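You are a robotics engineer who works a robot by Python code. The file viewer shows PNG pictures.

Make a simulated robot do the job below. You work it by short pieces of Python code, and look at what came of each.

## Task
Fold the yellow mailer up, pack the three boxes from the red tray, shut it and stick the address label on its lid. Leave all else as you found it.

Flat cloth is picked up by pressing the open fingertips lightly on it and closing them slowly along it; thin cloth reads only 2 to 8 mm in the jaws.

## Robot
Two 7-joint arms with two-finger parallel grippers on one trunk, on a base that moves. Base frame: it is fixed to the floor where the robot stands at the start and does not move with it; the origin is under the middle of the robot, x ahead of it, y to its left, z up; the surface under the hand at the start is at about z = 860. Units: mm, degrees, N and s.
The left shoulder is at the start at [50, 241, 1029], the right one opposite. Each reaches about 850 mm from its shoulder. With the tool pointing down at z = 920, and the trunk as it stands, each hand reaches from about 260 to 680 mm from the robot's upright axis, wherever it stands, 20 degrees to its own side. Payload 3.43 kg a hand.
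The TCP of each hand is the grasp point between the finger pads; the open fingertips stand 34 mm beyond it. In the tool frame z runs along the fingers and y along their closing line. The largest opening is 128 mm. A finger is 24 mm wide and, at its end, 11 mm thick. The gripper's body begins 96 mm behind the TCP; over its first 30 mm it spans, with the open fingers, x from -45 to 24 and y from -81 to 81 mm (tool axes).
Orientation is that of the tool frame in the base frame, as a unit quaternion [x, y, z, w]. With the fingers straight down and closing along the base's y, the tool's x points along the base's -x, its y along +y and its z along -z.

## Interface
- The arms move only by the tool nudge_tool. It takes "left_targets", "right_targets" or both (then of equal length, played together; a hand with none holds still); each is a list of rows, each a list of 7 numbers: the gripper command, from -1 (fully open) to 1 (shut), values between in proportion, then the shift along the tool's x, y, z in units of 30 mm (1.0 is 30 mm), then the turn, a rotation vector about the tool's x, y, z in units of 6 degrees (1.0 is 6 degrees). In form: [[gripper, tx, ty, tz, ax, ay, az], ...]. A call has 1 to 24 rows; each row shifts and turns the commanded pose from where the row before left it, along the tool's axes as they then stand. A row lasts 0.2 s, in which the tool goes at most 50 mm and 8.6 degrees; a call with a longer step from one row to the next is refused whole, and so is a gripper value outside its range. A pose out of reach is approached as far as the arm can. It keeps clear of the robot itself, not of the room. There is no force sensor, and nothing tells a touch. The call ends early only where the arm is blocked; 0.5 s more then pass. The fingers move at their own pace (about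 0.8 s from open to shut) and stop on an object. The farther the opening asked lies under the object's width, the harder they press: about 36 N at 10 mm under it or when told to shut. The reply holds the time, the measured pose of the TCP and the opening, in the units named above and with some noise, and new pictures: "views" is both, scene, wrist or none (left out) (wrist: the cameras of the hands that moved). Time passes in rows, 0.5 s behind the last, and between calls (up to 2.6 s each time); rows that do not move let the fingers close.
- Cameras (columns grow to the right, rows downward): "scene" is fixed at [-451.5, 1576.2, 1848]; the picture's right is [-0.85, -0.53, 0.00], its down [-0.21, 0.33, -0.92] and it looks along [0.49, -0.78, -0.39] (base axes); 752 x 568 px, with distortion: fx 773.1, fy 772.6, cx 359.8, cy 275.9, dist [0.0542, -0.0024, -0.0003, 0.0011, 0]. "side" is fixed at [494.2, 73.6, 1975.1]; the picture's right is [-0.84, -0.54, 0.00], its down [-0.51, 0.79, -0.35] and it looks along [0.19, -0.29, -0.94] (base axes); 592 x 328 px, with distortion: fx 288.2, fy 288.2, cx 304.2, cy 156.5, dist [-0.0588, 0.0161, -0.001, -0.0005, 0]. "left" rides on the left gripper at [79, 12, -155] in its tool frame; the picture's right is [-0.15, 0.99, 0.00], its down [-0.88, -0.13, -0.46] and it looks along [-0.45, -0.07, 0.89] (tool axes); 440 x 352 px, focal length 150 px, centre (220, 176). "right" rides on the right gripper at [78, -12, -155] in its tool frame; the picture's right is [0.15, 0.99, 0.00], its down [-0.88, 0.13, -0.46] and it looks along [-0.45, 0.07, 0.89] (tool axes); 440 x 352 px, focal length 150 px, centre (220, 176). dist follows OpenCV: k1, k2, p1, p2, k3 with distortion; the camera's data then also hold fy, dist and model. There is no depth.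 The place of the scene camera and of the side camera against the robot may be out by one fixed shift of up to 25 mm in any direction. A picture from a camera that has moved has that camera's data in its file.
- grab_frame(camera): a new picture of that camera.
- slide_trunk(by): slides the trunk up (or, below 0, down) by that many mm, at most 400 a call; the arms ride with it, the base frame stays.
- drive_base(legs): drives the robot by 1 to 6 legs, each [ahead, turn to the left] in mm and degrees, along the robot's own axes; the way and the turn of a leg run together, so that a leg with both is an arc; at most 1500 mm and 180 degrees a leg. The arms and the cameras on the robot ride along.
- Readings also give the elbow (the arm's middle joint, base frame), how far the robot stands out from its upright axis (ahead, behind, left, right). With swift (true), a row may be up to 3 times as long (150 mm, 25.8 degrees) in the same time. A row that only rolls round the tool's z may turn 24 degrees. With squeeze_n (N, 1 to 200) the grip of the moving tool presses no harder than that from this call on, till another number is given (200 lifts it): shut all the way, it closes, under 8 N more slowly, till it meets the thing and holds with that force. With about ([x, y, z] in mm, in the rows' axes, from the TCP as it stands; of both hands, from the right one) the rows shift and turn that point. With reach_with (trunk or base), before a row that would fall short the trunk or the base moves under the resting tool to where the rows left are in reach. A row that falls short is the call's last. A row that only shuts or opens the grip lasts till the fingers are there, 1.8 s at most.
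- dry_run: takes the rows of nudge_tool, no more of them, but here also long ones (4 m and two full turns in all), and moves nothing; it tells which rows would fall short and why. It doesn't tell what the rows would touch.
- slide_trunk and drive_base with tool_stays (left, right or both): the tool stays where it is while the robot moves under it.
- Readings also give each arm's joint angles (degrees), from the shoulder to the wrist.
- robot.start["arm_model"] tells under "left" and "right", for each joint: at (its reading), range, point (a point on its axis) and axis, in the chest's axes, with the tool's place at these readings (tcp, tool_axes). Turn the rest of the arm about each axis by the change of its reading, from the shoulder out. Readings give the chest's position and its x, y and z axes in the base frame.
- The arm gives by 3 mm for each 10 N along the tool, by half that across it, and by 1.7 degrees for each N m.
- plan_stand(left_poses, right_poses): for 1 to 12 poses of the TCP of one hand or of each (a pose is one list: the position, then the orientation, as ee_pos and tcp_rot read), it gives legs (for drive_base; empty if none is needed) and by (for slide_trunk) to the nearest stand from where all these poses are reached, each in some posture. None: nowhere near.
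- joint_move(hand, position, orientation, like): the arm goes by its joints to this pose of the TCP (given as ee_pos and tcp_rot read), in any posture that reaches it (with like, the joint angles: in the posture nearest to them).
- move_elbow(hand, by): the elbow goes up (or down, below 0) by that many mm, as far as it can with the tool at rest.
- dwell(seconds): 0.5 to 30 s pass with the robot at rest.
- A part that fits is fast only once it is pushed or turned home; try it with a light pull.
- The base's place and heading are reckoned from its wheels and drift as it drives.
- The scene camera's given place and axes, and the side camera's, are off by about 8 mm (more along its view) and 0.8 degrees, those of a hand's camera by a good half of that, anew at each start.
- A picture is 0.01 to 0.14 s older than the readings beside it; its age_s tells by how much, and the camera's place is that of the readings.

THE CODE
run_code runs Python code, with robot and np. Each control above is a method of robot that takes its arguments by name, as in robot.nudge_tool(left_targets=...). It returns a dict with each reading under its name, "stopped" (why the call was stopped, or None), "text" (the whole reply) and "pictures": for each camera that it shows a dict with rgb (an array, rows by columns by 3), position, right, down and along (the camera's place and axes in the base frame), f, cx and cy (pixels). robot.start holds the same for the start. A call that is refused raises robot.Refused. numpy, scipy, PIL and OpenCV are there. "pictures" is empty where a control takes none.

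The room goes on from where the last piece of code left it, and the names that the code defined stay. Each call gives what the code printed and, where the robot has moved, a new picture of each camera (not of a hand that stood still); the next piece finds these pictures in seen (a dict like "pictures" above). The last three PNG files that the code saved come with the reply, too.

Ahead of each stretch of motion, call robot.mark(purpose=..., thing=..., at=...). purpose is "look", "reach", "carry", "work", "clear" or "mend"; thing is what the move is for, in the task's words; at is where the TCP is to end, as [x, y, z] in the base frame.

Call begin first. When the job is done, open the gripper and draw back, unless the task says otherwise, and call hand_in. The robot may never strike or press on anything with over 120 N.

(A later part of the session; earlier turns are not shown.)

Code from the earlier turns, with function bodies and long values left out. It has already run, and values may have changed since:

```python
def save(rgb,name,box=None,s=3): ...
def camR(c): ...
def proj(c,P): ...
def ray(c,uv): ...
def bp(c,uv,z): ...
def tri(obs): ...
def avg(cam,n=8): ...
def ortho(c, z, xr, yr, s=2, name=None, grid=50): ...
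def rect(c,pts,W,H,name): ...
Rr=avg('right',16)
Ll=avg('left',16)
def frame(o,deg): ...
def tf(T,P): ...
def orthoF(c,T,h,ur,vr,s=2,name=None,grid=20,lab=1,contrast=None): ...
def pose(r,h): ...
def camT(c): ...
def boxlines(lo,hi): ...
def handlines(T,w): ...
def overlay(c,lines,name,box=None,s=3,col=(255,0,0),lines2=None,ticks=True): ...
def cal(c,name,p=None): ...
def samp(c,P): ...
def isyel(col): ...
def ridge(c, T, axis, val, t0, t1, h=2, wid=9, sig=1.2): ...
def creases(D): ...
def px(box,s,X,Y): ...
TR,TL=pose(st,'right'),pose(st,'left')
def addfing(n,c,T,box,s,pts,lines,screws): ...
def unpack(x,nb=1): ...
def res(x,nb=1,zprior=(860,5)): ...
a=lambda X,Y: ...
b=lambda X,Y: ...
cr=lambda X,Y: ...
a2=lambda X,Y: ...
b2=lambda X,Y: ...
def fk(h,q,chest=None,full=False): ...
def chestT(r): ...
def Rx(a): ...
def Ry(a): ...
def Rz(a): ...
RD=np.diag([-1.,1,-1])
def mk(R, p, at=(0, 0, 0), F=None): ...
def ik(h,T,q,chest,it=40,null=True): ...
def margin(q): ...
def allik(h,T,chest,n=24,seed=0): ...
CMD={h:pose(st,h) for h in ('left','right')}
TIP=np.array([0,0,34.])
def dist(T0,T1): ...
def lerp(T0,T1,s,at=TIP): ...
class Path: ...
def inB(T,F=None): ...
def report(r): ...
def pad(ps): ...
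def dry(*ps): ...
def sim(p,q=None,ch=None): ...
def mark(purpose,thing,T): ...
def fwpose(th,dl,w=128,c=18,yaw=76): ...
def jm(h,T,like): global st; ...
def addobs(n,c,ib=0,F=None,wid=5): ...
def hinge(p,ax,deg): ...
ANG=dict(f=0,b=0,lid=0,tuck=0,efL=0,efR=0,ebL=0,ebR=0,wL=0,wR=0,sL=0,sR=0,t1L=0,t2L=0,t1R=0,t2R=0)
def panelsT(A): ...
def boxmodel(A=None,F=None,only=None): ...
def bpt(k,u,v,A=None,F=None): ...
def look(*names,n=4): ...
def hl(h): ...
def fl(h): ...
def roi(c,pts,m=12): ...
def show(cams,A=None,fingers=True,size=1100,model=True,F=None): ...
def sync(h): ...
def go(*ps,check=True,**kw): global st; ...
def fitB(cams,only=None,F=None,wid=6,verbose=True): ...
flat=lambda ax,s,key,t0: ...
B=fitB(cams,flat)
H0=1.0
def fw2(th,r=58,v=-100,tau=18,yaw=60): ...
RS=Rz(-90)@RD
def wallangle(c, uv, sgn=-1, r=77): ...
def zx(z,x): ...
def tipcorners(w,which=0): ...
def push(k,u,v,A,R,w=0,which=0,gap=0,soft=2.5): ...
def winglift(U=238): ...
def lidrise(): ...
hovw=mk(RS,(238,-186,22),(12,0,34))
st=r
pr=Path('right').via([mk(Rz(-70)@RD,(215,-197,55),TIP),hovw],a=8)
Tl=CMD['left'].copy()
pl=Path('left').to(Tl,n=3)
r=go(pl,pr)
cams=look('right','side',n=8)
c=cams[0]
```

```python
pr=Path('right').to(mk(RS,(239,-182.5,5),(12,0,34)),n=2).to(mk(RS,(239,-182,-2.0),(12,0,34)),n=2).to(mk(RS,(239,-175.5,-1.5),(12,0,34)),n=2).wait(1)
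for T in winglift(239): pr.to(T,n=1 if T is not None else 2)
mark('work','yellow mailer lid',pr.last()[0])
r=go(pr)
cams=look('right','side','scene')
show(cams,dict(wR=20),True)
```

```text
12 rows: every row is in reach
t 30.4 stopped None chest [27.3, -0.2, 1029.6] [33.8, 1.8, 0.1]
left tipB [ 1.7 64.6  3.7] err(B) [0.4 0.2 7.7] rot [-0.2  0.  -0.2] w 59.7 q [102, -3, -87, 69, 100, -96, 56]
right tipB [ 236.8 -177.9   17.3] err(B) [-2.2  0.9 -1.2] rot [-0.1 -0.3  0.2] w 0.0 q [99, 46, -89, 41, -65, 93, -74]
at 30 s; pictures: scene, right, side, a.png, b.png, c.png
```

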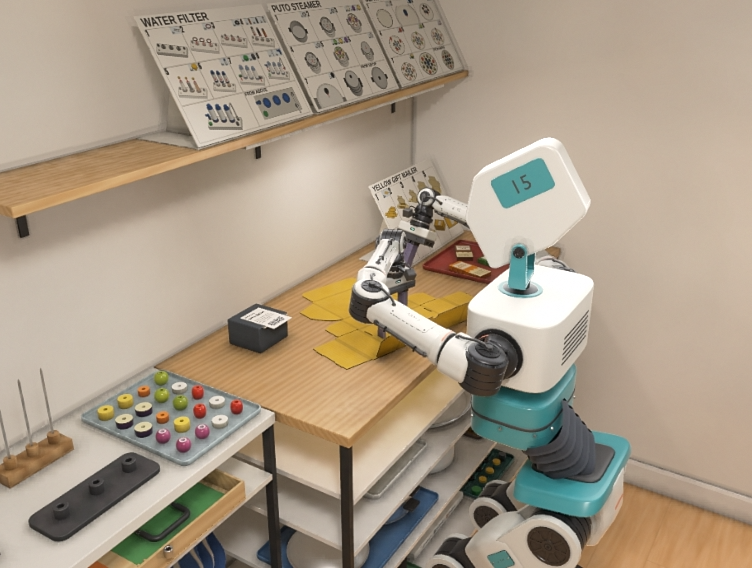

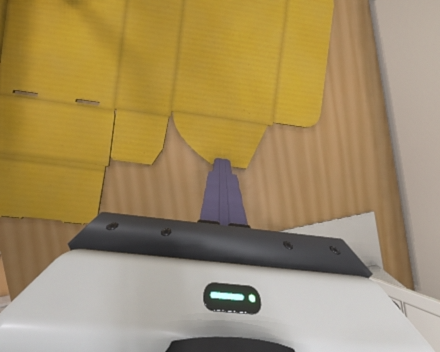

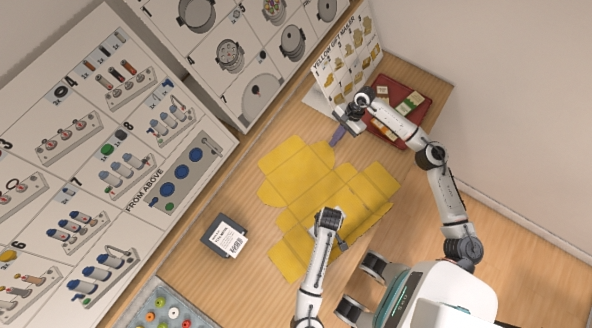

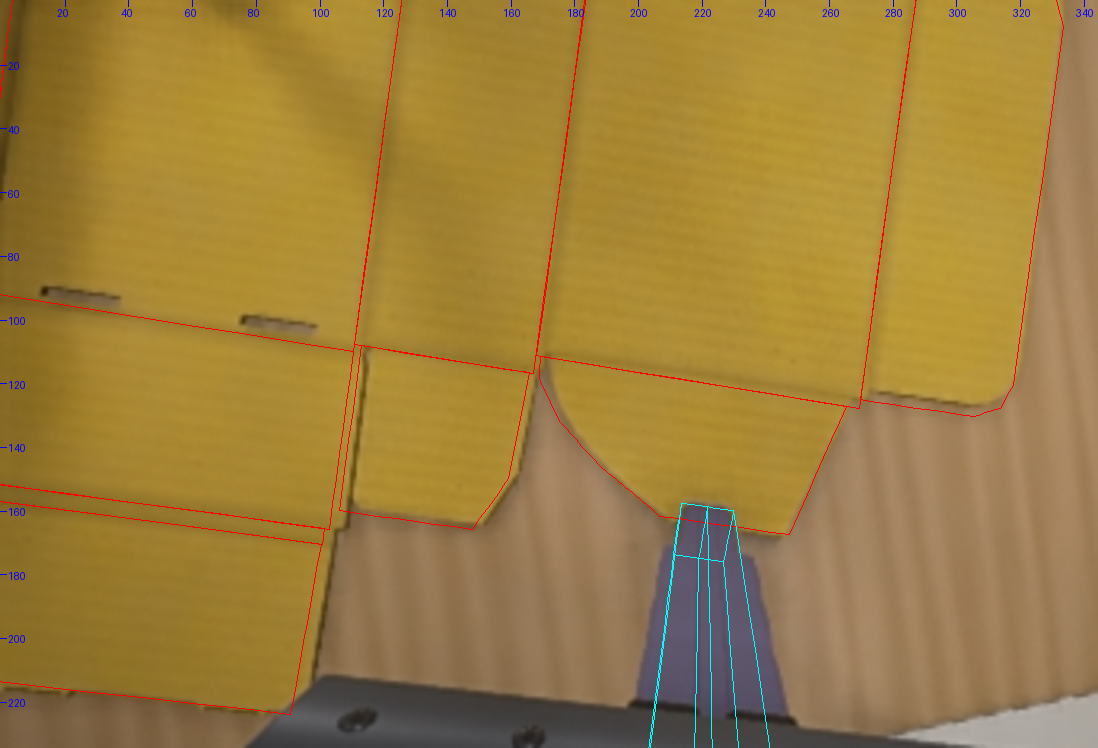

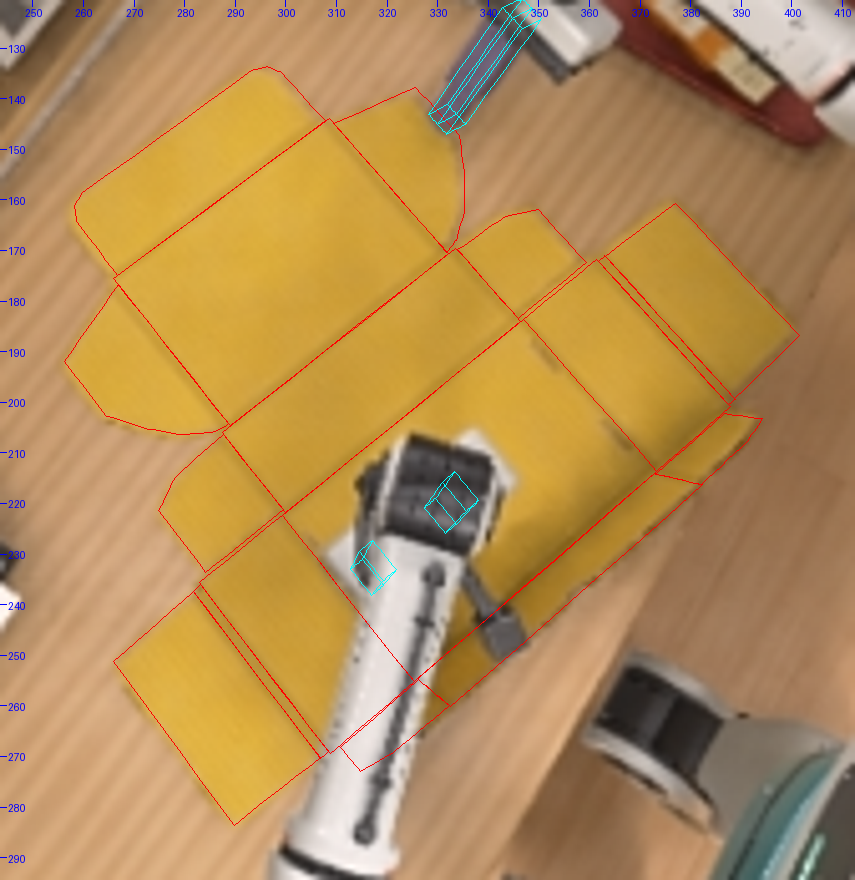

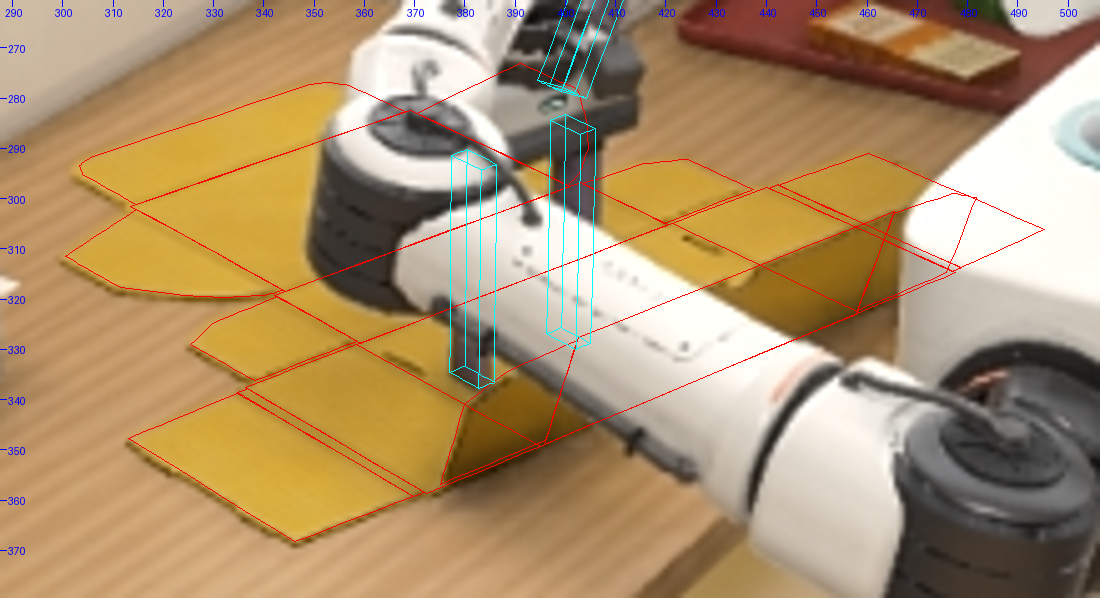

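```python
for c in cams: fitB([c],flat)
cl=look('left')[0]
overlay(cams[0],boxmodel(),'a.png',(150,100,290,200),9,lines2=fl('right'))
overlay(cl,boxmodel(),'b.png',(0,40,440,300),3)
overlay(cams[1],[],'c.png',(300,120,360,180),14)
```

```text
fitB 28 [ 1.36 -0.53  0.9 ] 0.9257238960936527
fitB 48 [1.65 0.96 0.84] 0.3282653253469238
fitB 19 [0.07 1.91 0.9 ] 0.4938241987960922
at 30 s; pictures: a.png, b.png, c.png
```

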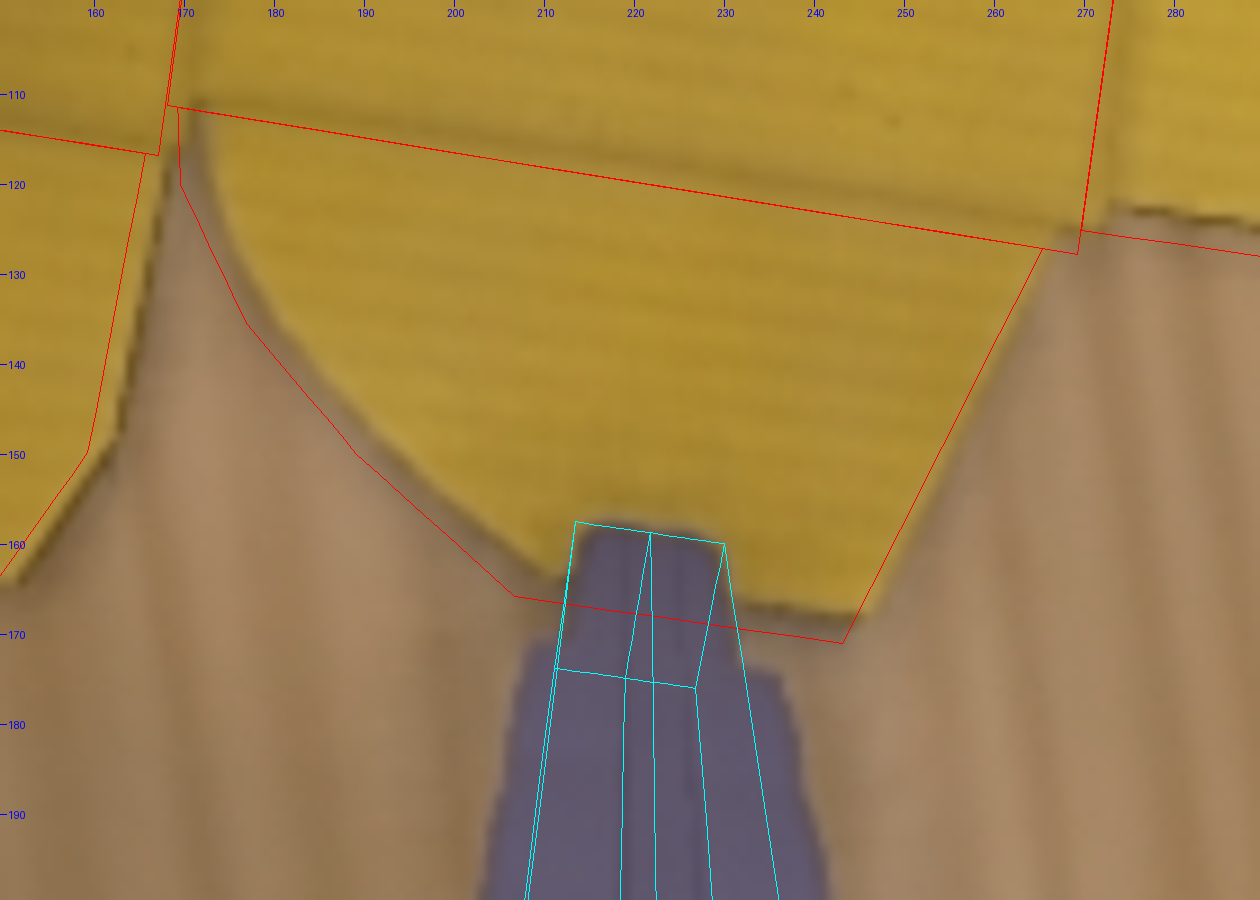

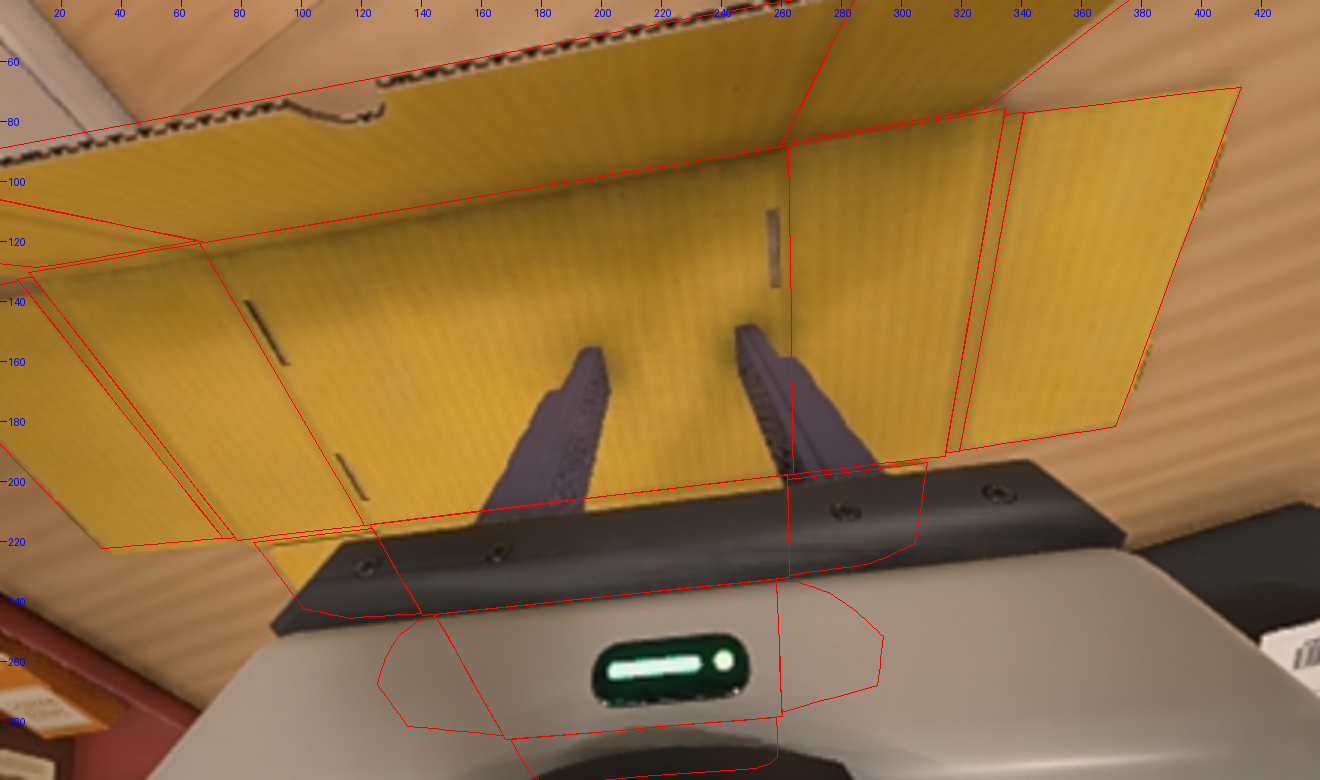

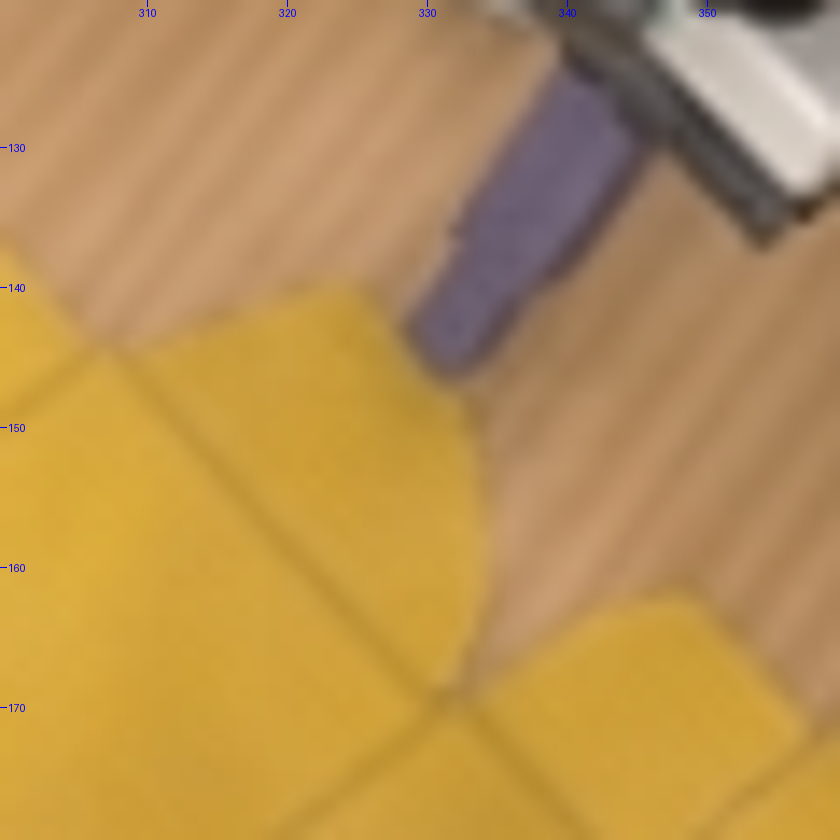

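```python
B=fitB([cams[0]],flat)
pr=Path('right').to(mk(Rx(6)@RS,(243,-183,12),(12,0,34)),n=3).to(mk(RS,(243,-183,3),(12,0,34)),n=1).to(mk(RS,(243,-182.5,-1.5),(12,0,34)),n=2).to(mk(RS,(243,-177,-1.5),(12,0,34)),n=2)
Tl=CMD['left'].copy();Tl[2,3]-=4
pl=Path('left').to(Tl,n=3)
mark('mend','yellow mailer lid',pr.last()[0])
r=go(pl,pr)
cams=look('right','side',n=8)
for c in cams: fitB([c],flat)
overlay(cams[0],boxmodel(),'a.png',(185,135,265,190),15,lines2=fl('right'))
overlay(cams[0],[],'b.png',(185,135,265,190),15)
```

```text
fitB 28 [ 1.36 -0.53  0.9 ] 0.9257238960936527
8 rows: every row is in reach
t 32.4 stopped None chest [25.3, -0.9, 1031.2] [33.8, 1.7, 0.1]
left tipB [ 1.5 65.2  3.6] err(B) [ 0.4  0.2 11.6] rot [-0.2 -0.1 -0.2] w 59.7 q [102, -3, -87, 69, 100, -96, 56]
right tipB [ 240.3 -191.9    0.4] err(B) [-2.7 -2.6  1.9] rot [-0.1 -0.5  0.3] w 0.0 q [103, 33, -100, 38, -81, 97, -68]
fitB 15 [-0.78  0.08  0.07] 0.6249263912335914
fitB 48 [ 0.35  1.45 -0.06] 0.3200803679262277
at 32 s; pictures: scene, right, side, a.png, b.png
```

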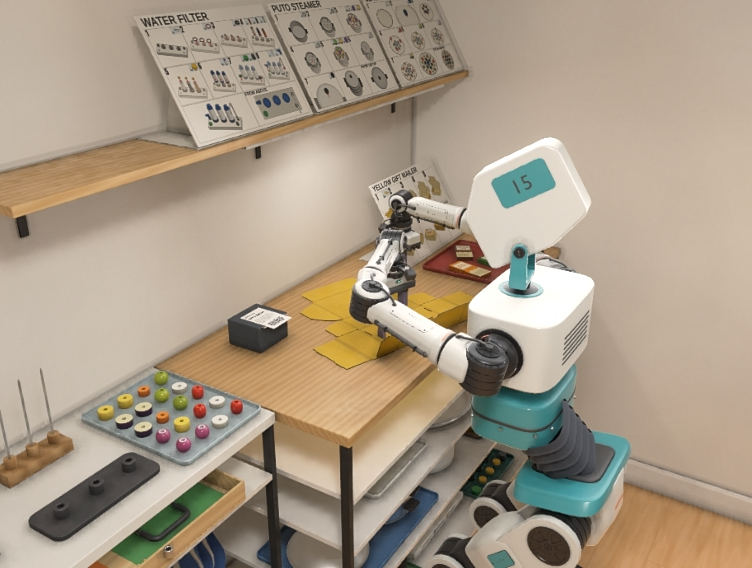

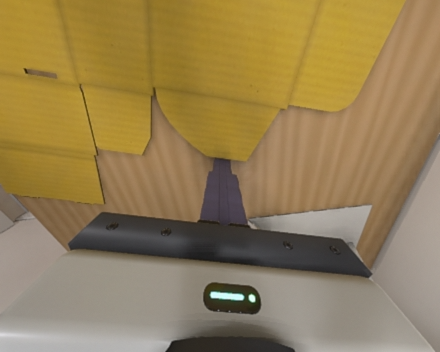

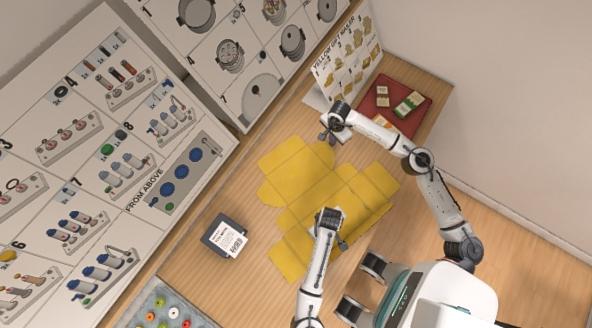

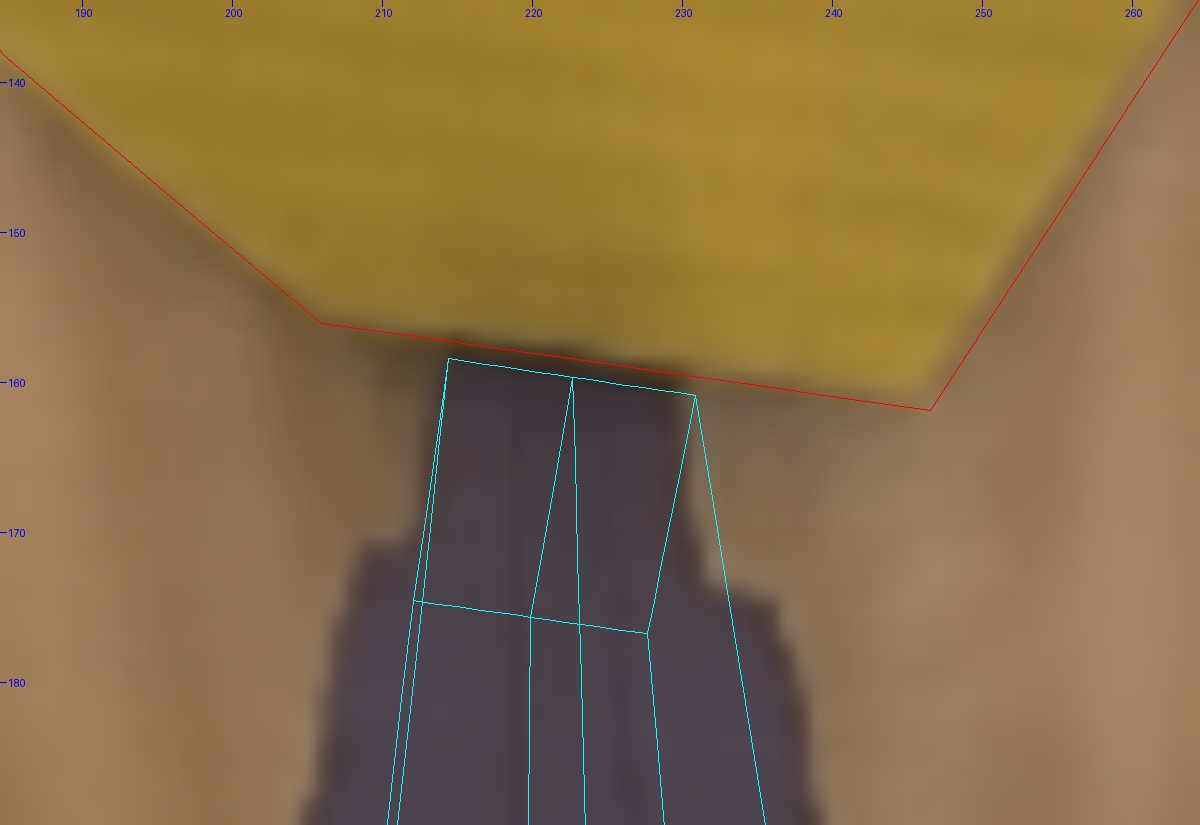

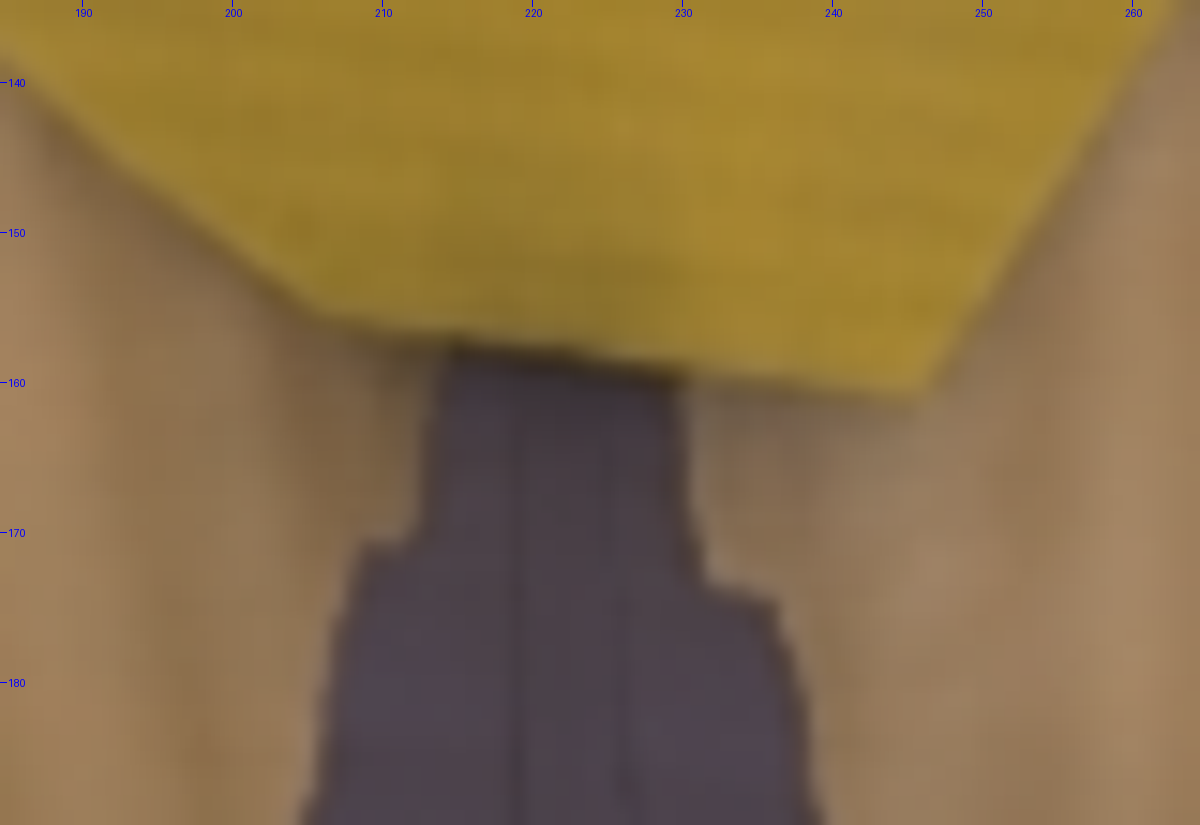

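```python
pr=Path('right')
for v,h,t in ((-174.5,-0.5,0),(-172.5,1.8,0),(-171,4.5,0),(-169.5,8,2),(-168,12,6),(-166,16,12)): pr.to(mk(Rx(t)@RS,(243,v,h),(12,0,34)),n=1)
mark('work','yellow mailer lid',pr.last()[0])
r=go(pr)
cams=look('right','side',n=8)
for c in cams: fitB([c],flat)
overlay(cams[0],boxmodel(),'a.png',(150,90,300,200),8,lines2=fl('right'))
overlay(cams[1],[],'b.png',(300,120,360,180),14)
```

```text
6 rows: every row is in reach
t 34.0 stopped None chest [26.7, -0.3, 1029.1] [33.8, 1.8, 0.1]
left tipB [ 0.6 67.1  3.6] err(B) [-0.4  2.3 11.6] rot [-0.1  0.1 -0.5] w 59.7 q [102, -3, -87, 69, 100, -96, 56]
right tipB [ 241.5 -177.4   12.7] err(B) [-1.5  0.4 -0.7] rot [-0.  -0.2 -0.1] w 0.0 q [102, 37, -95, 37, -75, 96, -72]
fitB 22 [ 0.72 -0.2   1.06] 0.6502855251652468
fitB 45 [1.99 2.2  0.83] 0.3522699420697005
at 34 s; pictures: scene, right, side, a.png, b.png
```

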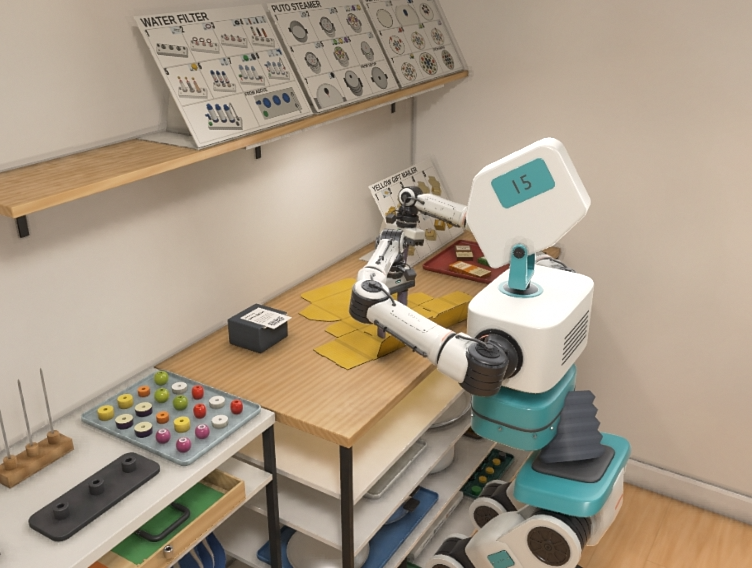

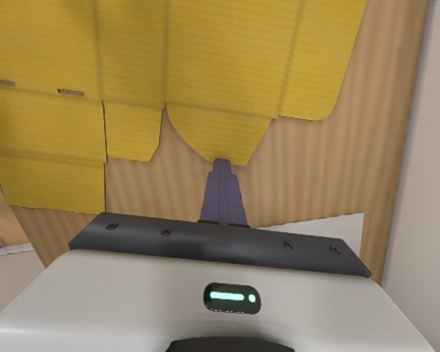

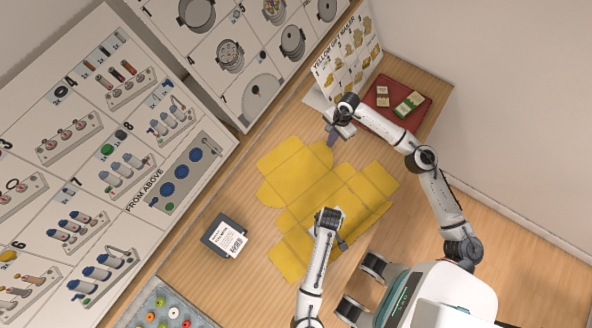

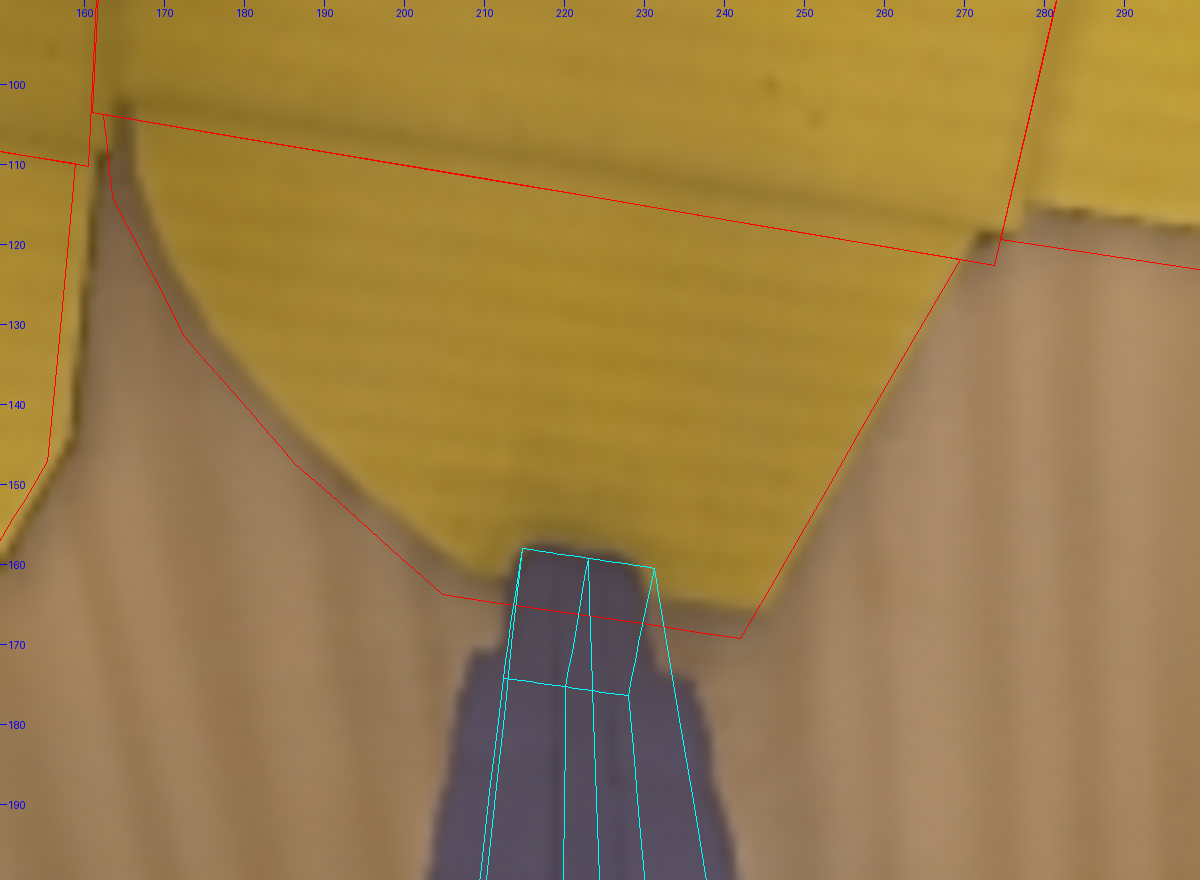

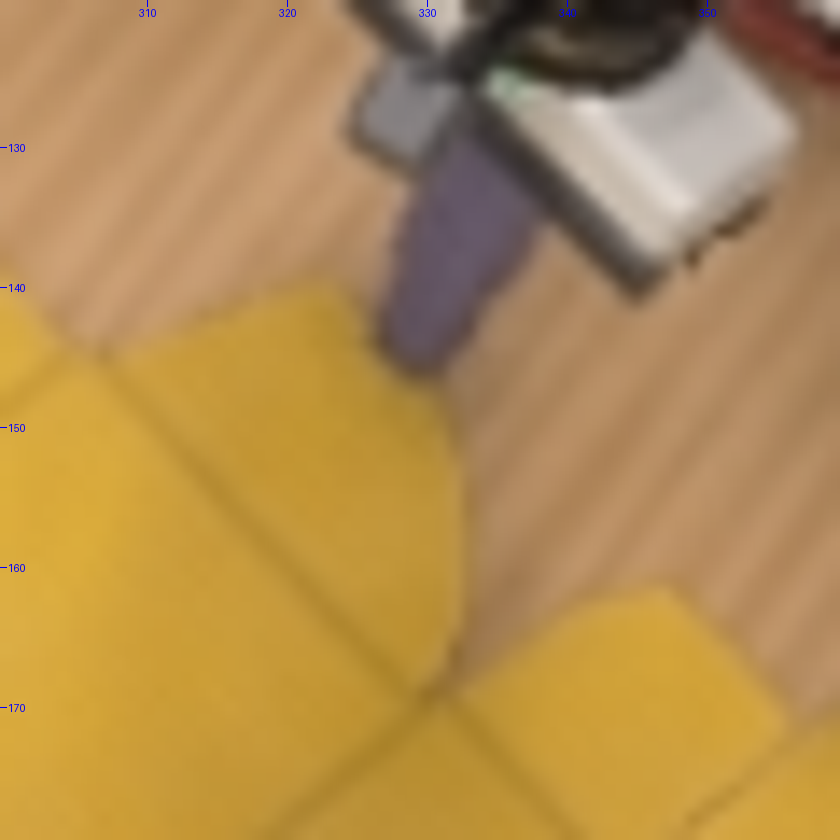

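```python
B=fitB([cams[0]],flat)
RP=Rz(-180)@RD   # camera on the far side, +y finger on the right
wp=110;PA=(0,wp/2,34)
hv=mk(Rx(2.5)@RP,(243,-185,12),PA)
mark('mend','yellow mailer lid',hv)
pr=Path('right').via([mk(Rx(6)@Rz(-135)@RD,(243,-155,24),TIP),hv],w=wp,a=8.2)
sim(pr)
r=go(pr)
cams=look('right','side',n=8)
for c in cams: fitB([c],flat)
overlay(cams[0],boxmodel(),'a.png',(130,90,310,220),7,lines2=fl('right'))
```

```text
fitB 22 [ 0.72 -0.2   1.06] 0.6502855251652468
[(19, 0), (19, 0), (19, 0), (18, 0), (18, 0), (18, 0), (18, 0), (18, 0), (18, 0), (18, 0), (18, 0)] [ 104.   23. -103.   28.  -75.   97.   20.]
11 rows: every row is in reach
t 36.6 stopped None chest [26.8, -0.1, 1030.9] [33.8, 1.8, 0.1]
left tipB [ 1.2 67.2  3.6] err(B) [-0.3  2.2 11.6] rot [-0.1  0.1 -0.5] w 59.7 q [102, -3, -87, 69, 100, -96, 56]
right tipB [ 241.9 -130.    13.2] err(B) [-1.3  0.1 -1.2] rot [-0.1  0.4  0.3] w 109.9 q [104, 24, -104, 31, -75, 96, 22]
fitB 25 [ 2.53 -2.27  0.35] 1.2521755856491665
fitB 45 [ 1.34  2.37 -0.19] 0.34596485777530145
at 37 s; pictures: scene, right, side, a.png
```

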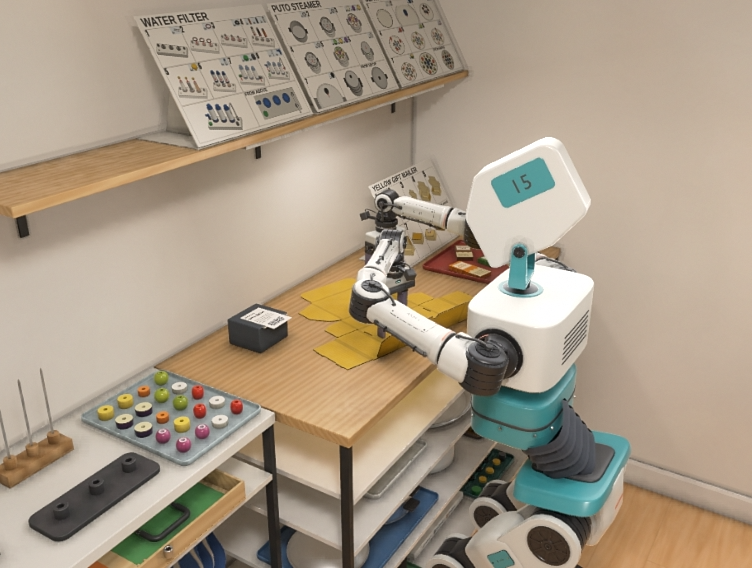

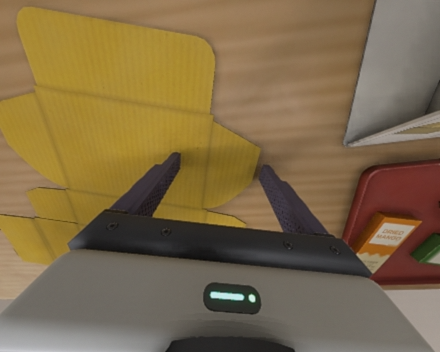

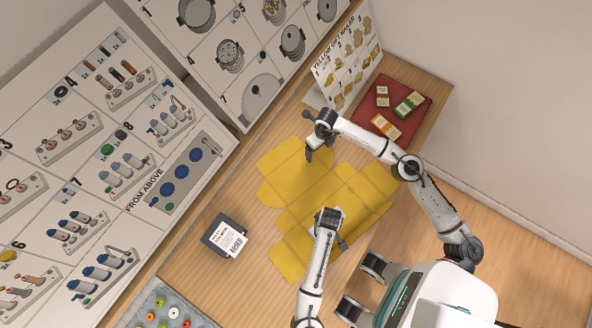

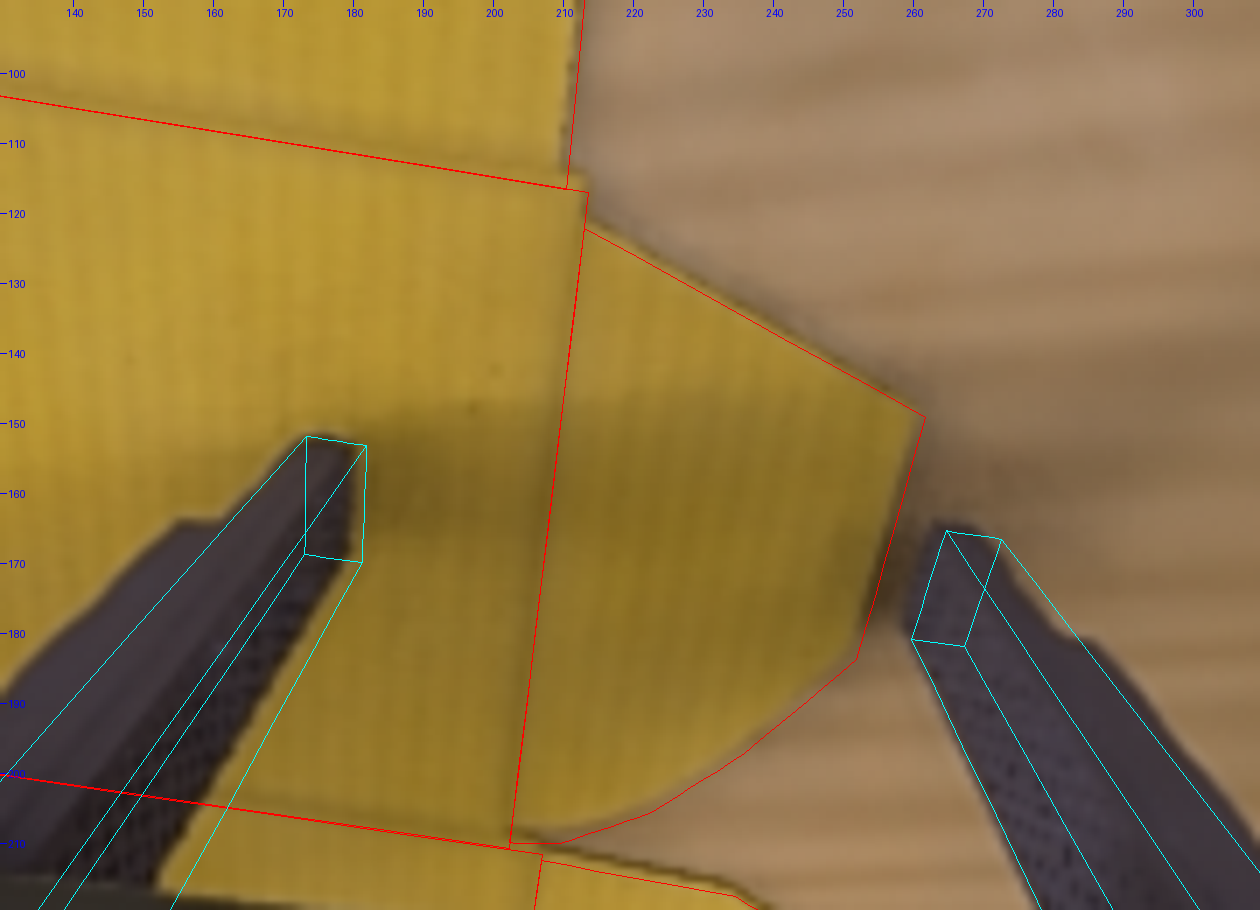

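```python
MOUNT={'right':np.linalg.inv(TR)@camT(cal(Rr,'right')),'left':np.linalg.inv(TL)@camT(cal(Ll,'left'))}
def look(*names,n=4):
    out=[]
    for k in names:
        c=avg(k,n)
        if k in MOUNT:
            T=pose(st,k)@MOUNT[k];c['position']=T[:3,3];c['right'],c['down'],c['along']=T[:3,:3].T
        else: c=cal(c,k)
        out.append(c)
    return out
pr=Path('right')
for v,h,t in ((-184,4,2.5),(-183,-1,2.5),(-180.5,-1.5,2.5),(-178,-1.5,2.5),(-176,-1,2.5),(-174.5,0.8,2.5),(-173.3,3,2.5),(-172.3,5.5,2.5),(-171.3,8.5,3.5)): pr.to(mk(Rx(t)@RP,(243,v,h),PA),n=1)
mark('work','yellow mailer lid',pr.last()[0])
r=go(pr)
cams=look('right','side',n=8)
for c in cams: fitB([c],flat)
overlay(cams[0],boxmodel(),'a.png',(150,100,300,220),8,lines2=fl('right'))
overlay(cams[0],[],'b.png',(225,135,295,200),16)
```

```text
9 rows: every row is in reach
t 38.8 stopped None chest [26.8, -0.6, 1030.9] [33.8, 1.8, 0.1]
left tipB [ 1.5 67.4  3.6] err(B) [-0.1  2.3 11.6] rot [-0.1 -0.1 -0.6] w 59.7 q [102, -3, -87, 69, 100, -96, 56]
right tipB [ 241.  -120.     9.7] err(B) [-2.  -3.1 -2.2] rot [-0.8  0.1  0.2] w 110.9 q [104, 23, -103, 30, -75, 96, 22]
fitB 24 [-0.75 -1.11  0.34] 0.9118035322041429
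fitB 45 [1.79 2.41 0.1 ] 0.3798098078310541
at 39 s; pictures: scene, right, side, a.png, b.png
```

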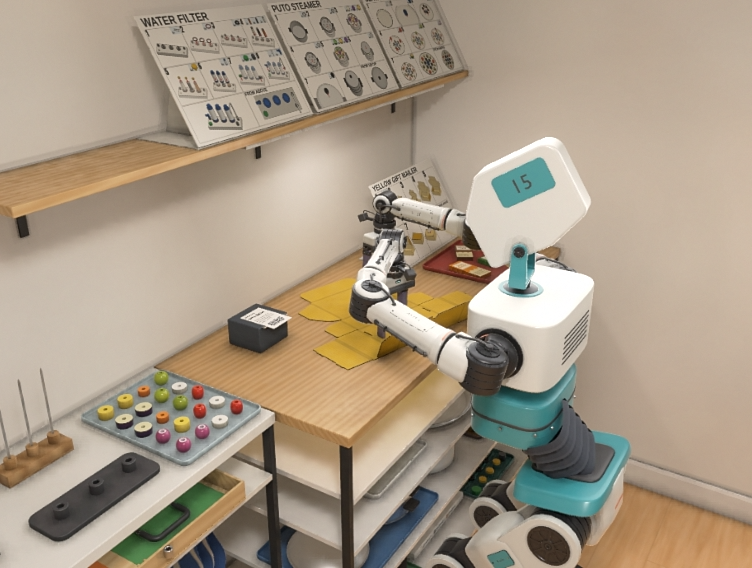

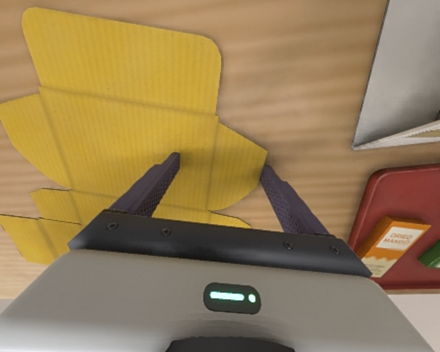

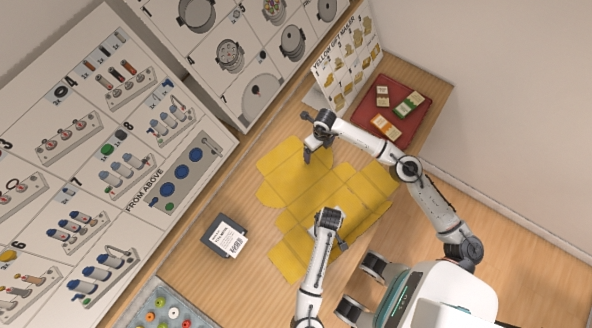

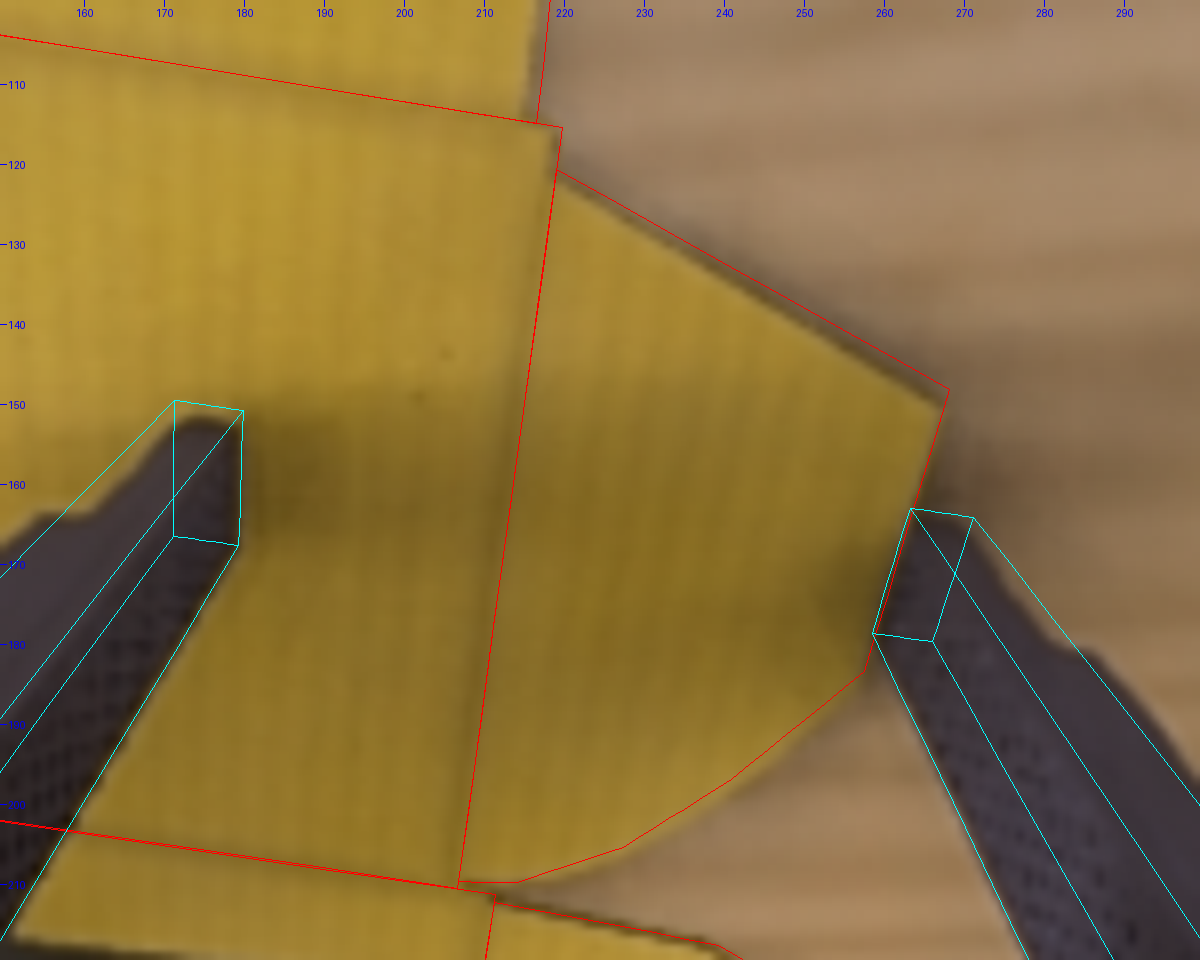

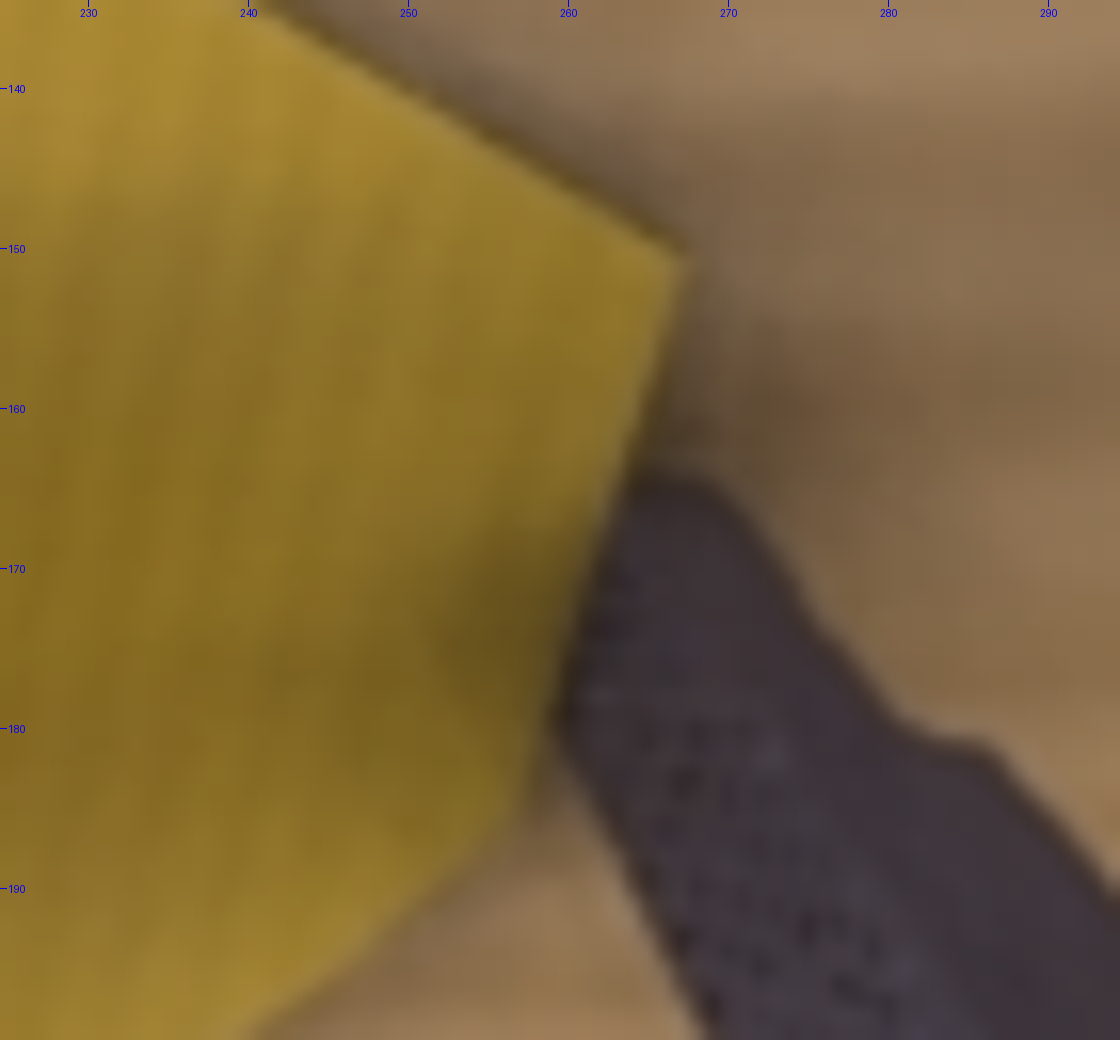

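```python
pr=Path('right')
for v,h,t in ((-169.3,13,8),(-167,18,14),(-164,23,21),(-160,27,28),(-154,30,35),(-146,33,42)): pr.to(mk(Rx(t)@RP,(243,v,h),PA),n=1)
mark('work','yellow mailer lid',pr.last()[0])
r=go(pr)
cams=look('right','side','scene',n=4)
fitB([cams[1]],lambda ax,s,key,t0: key in('b','top'))
show(cams,dict(b=4,wR=30))
```

```text
6 rows: every row is in reach
t 40.4 stopped None chest [26.8, -0.2, 1030.8] [33.8, 1.8, 0.1]
left tipB [ 1.5 67.7  3.6] err(B) [-0.1  2.7 11.6] rot [-0.1 -0.1 -0.6] w 59.7 q [102, -3, -87, 69, 100, -96, 56]
right tipB [ 240.  -104.5   68.2] err(B) [-3.1  1.  -1.3] rot [-0.7  0.1 -0.1] w 109.8 q [99, 39, -85, 31, -54, 93, 14]
fitB 12 [-0.06  3.27  1.01] 0.52276917738753
at 40 s; pictures: scene, right, side, a.png, b.png, c.png
```

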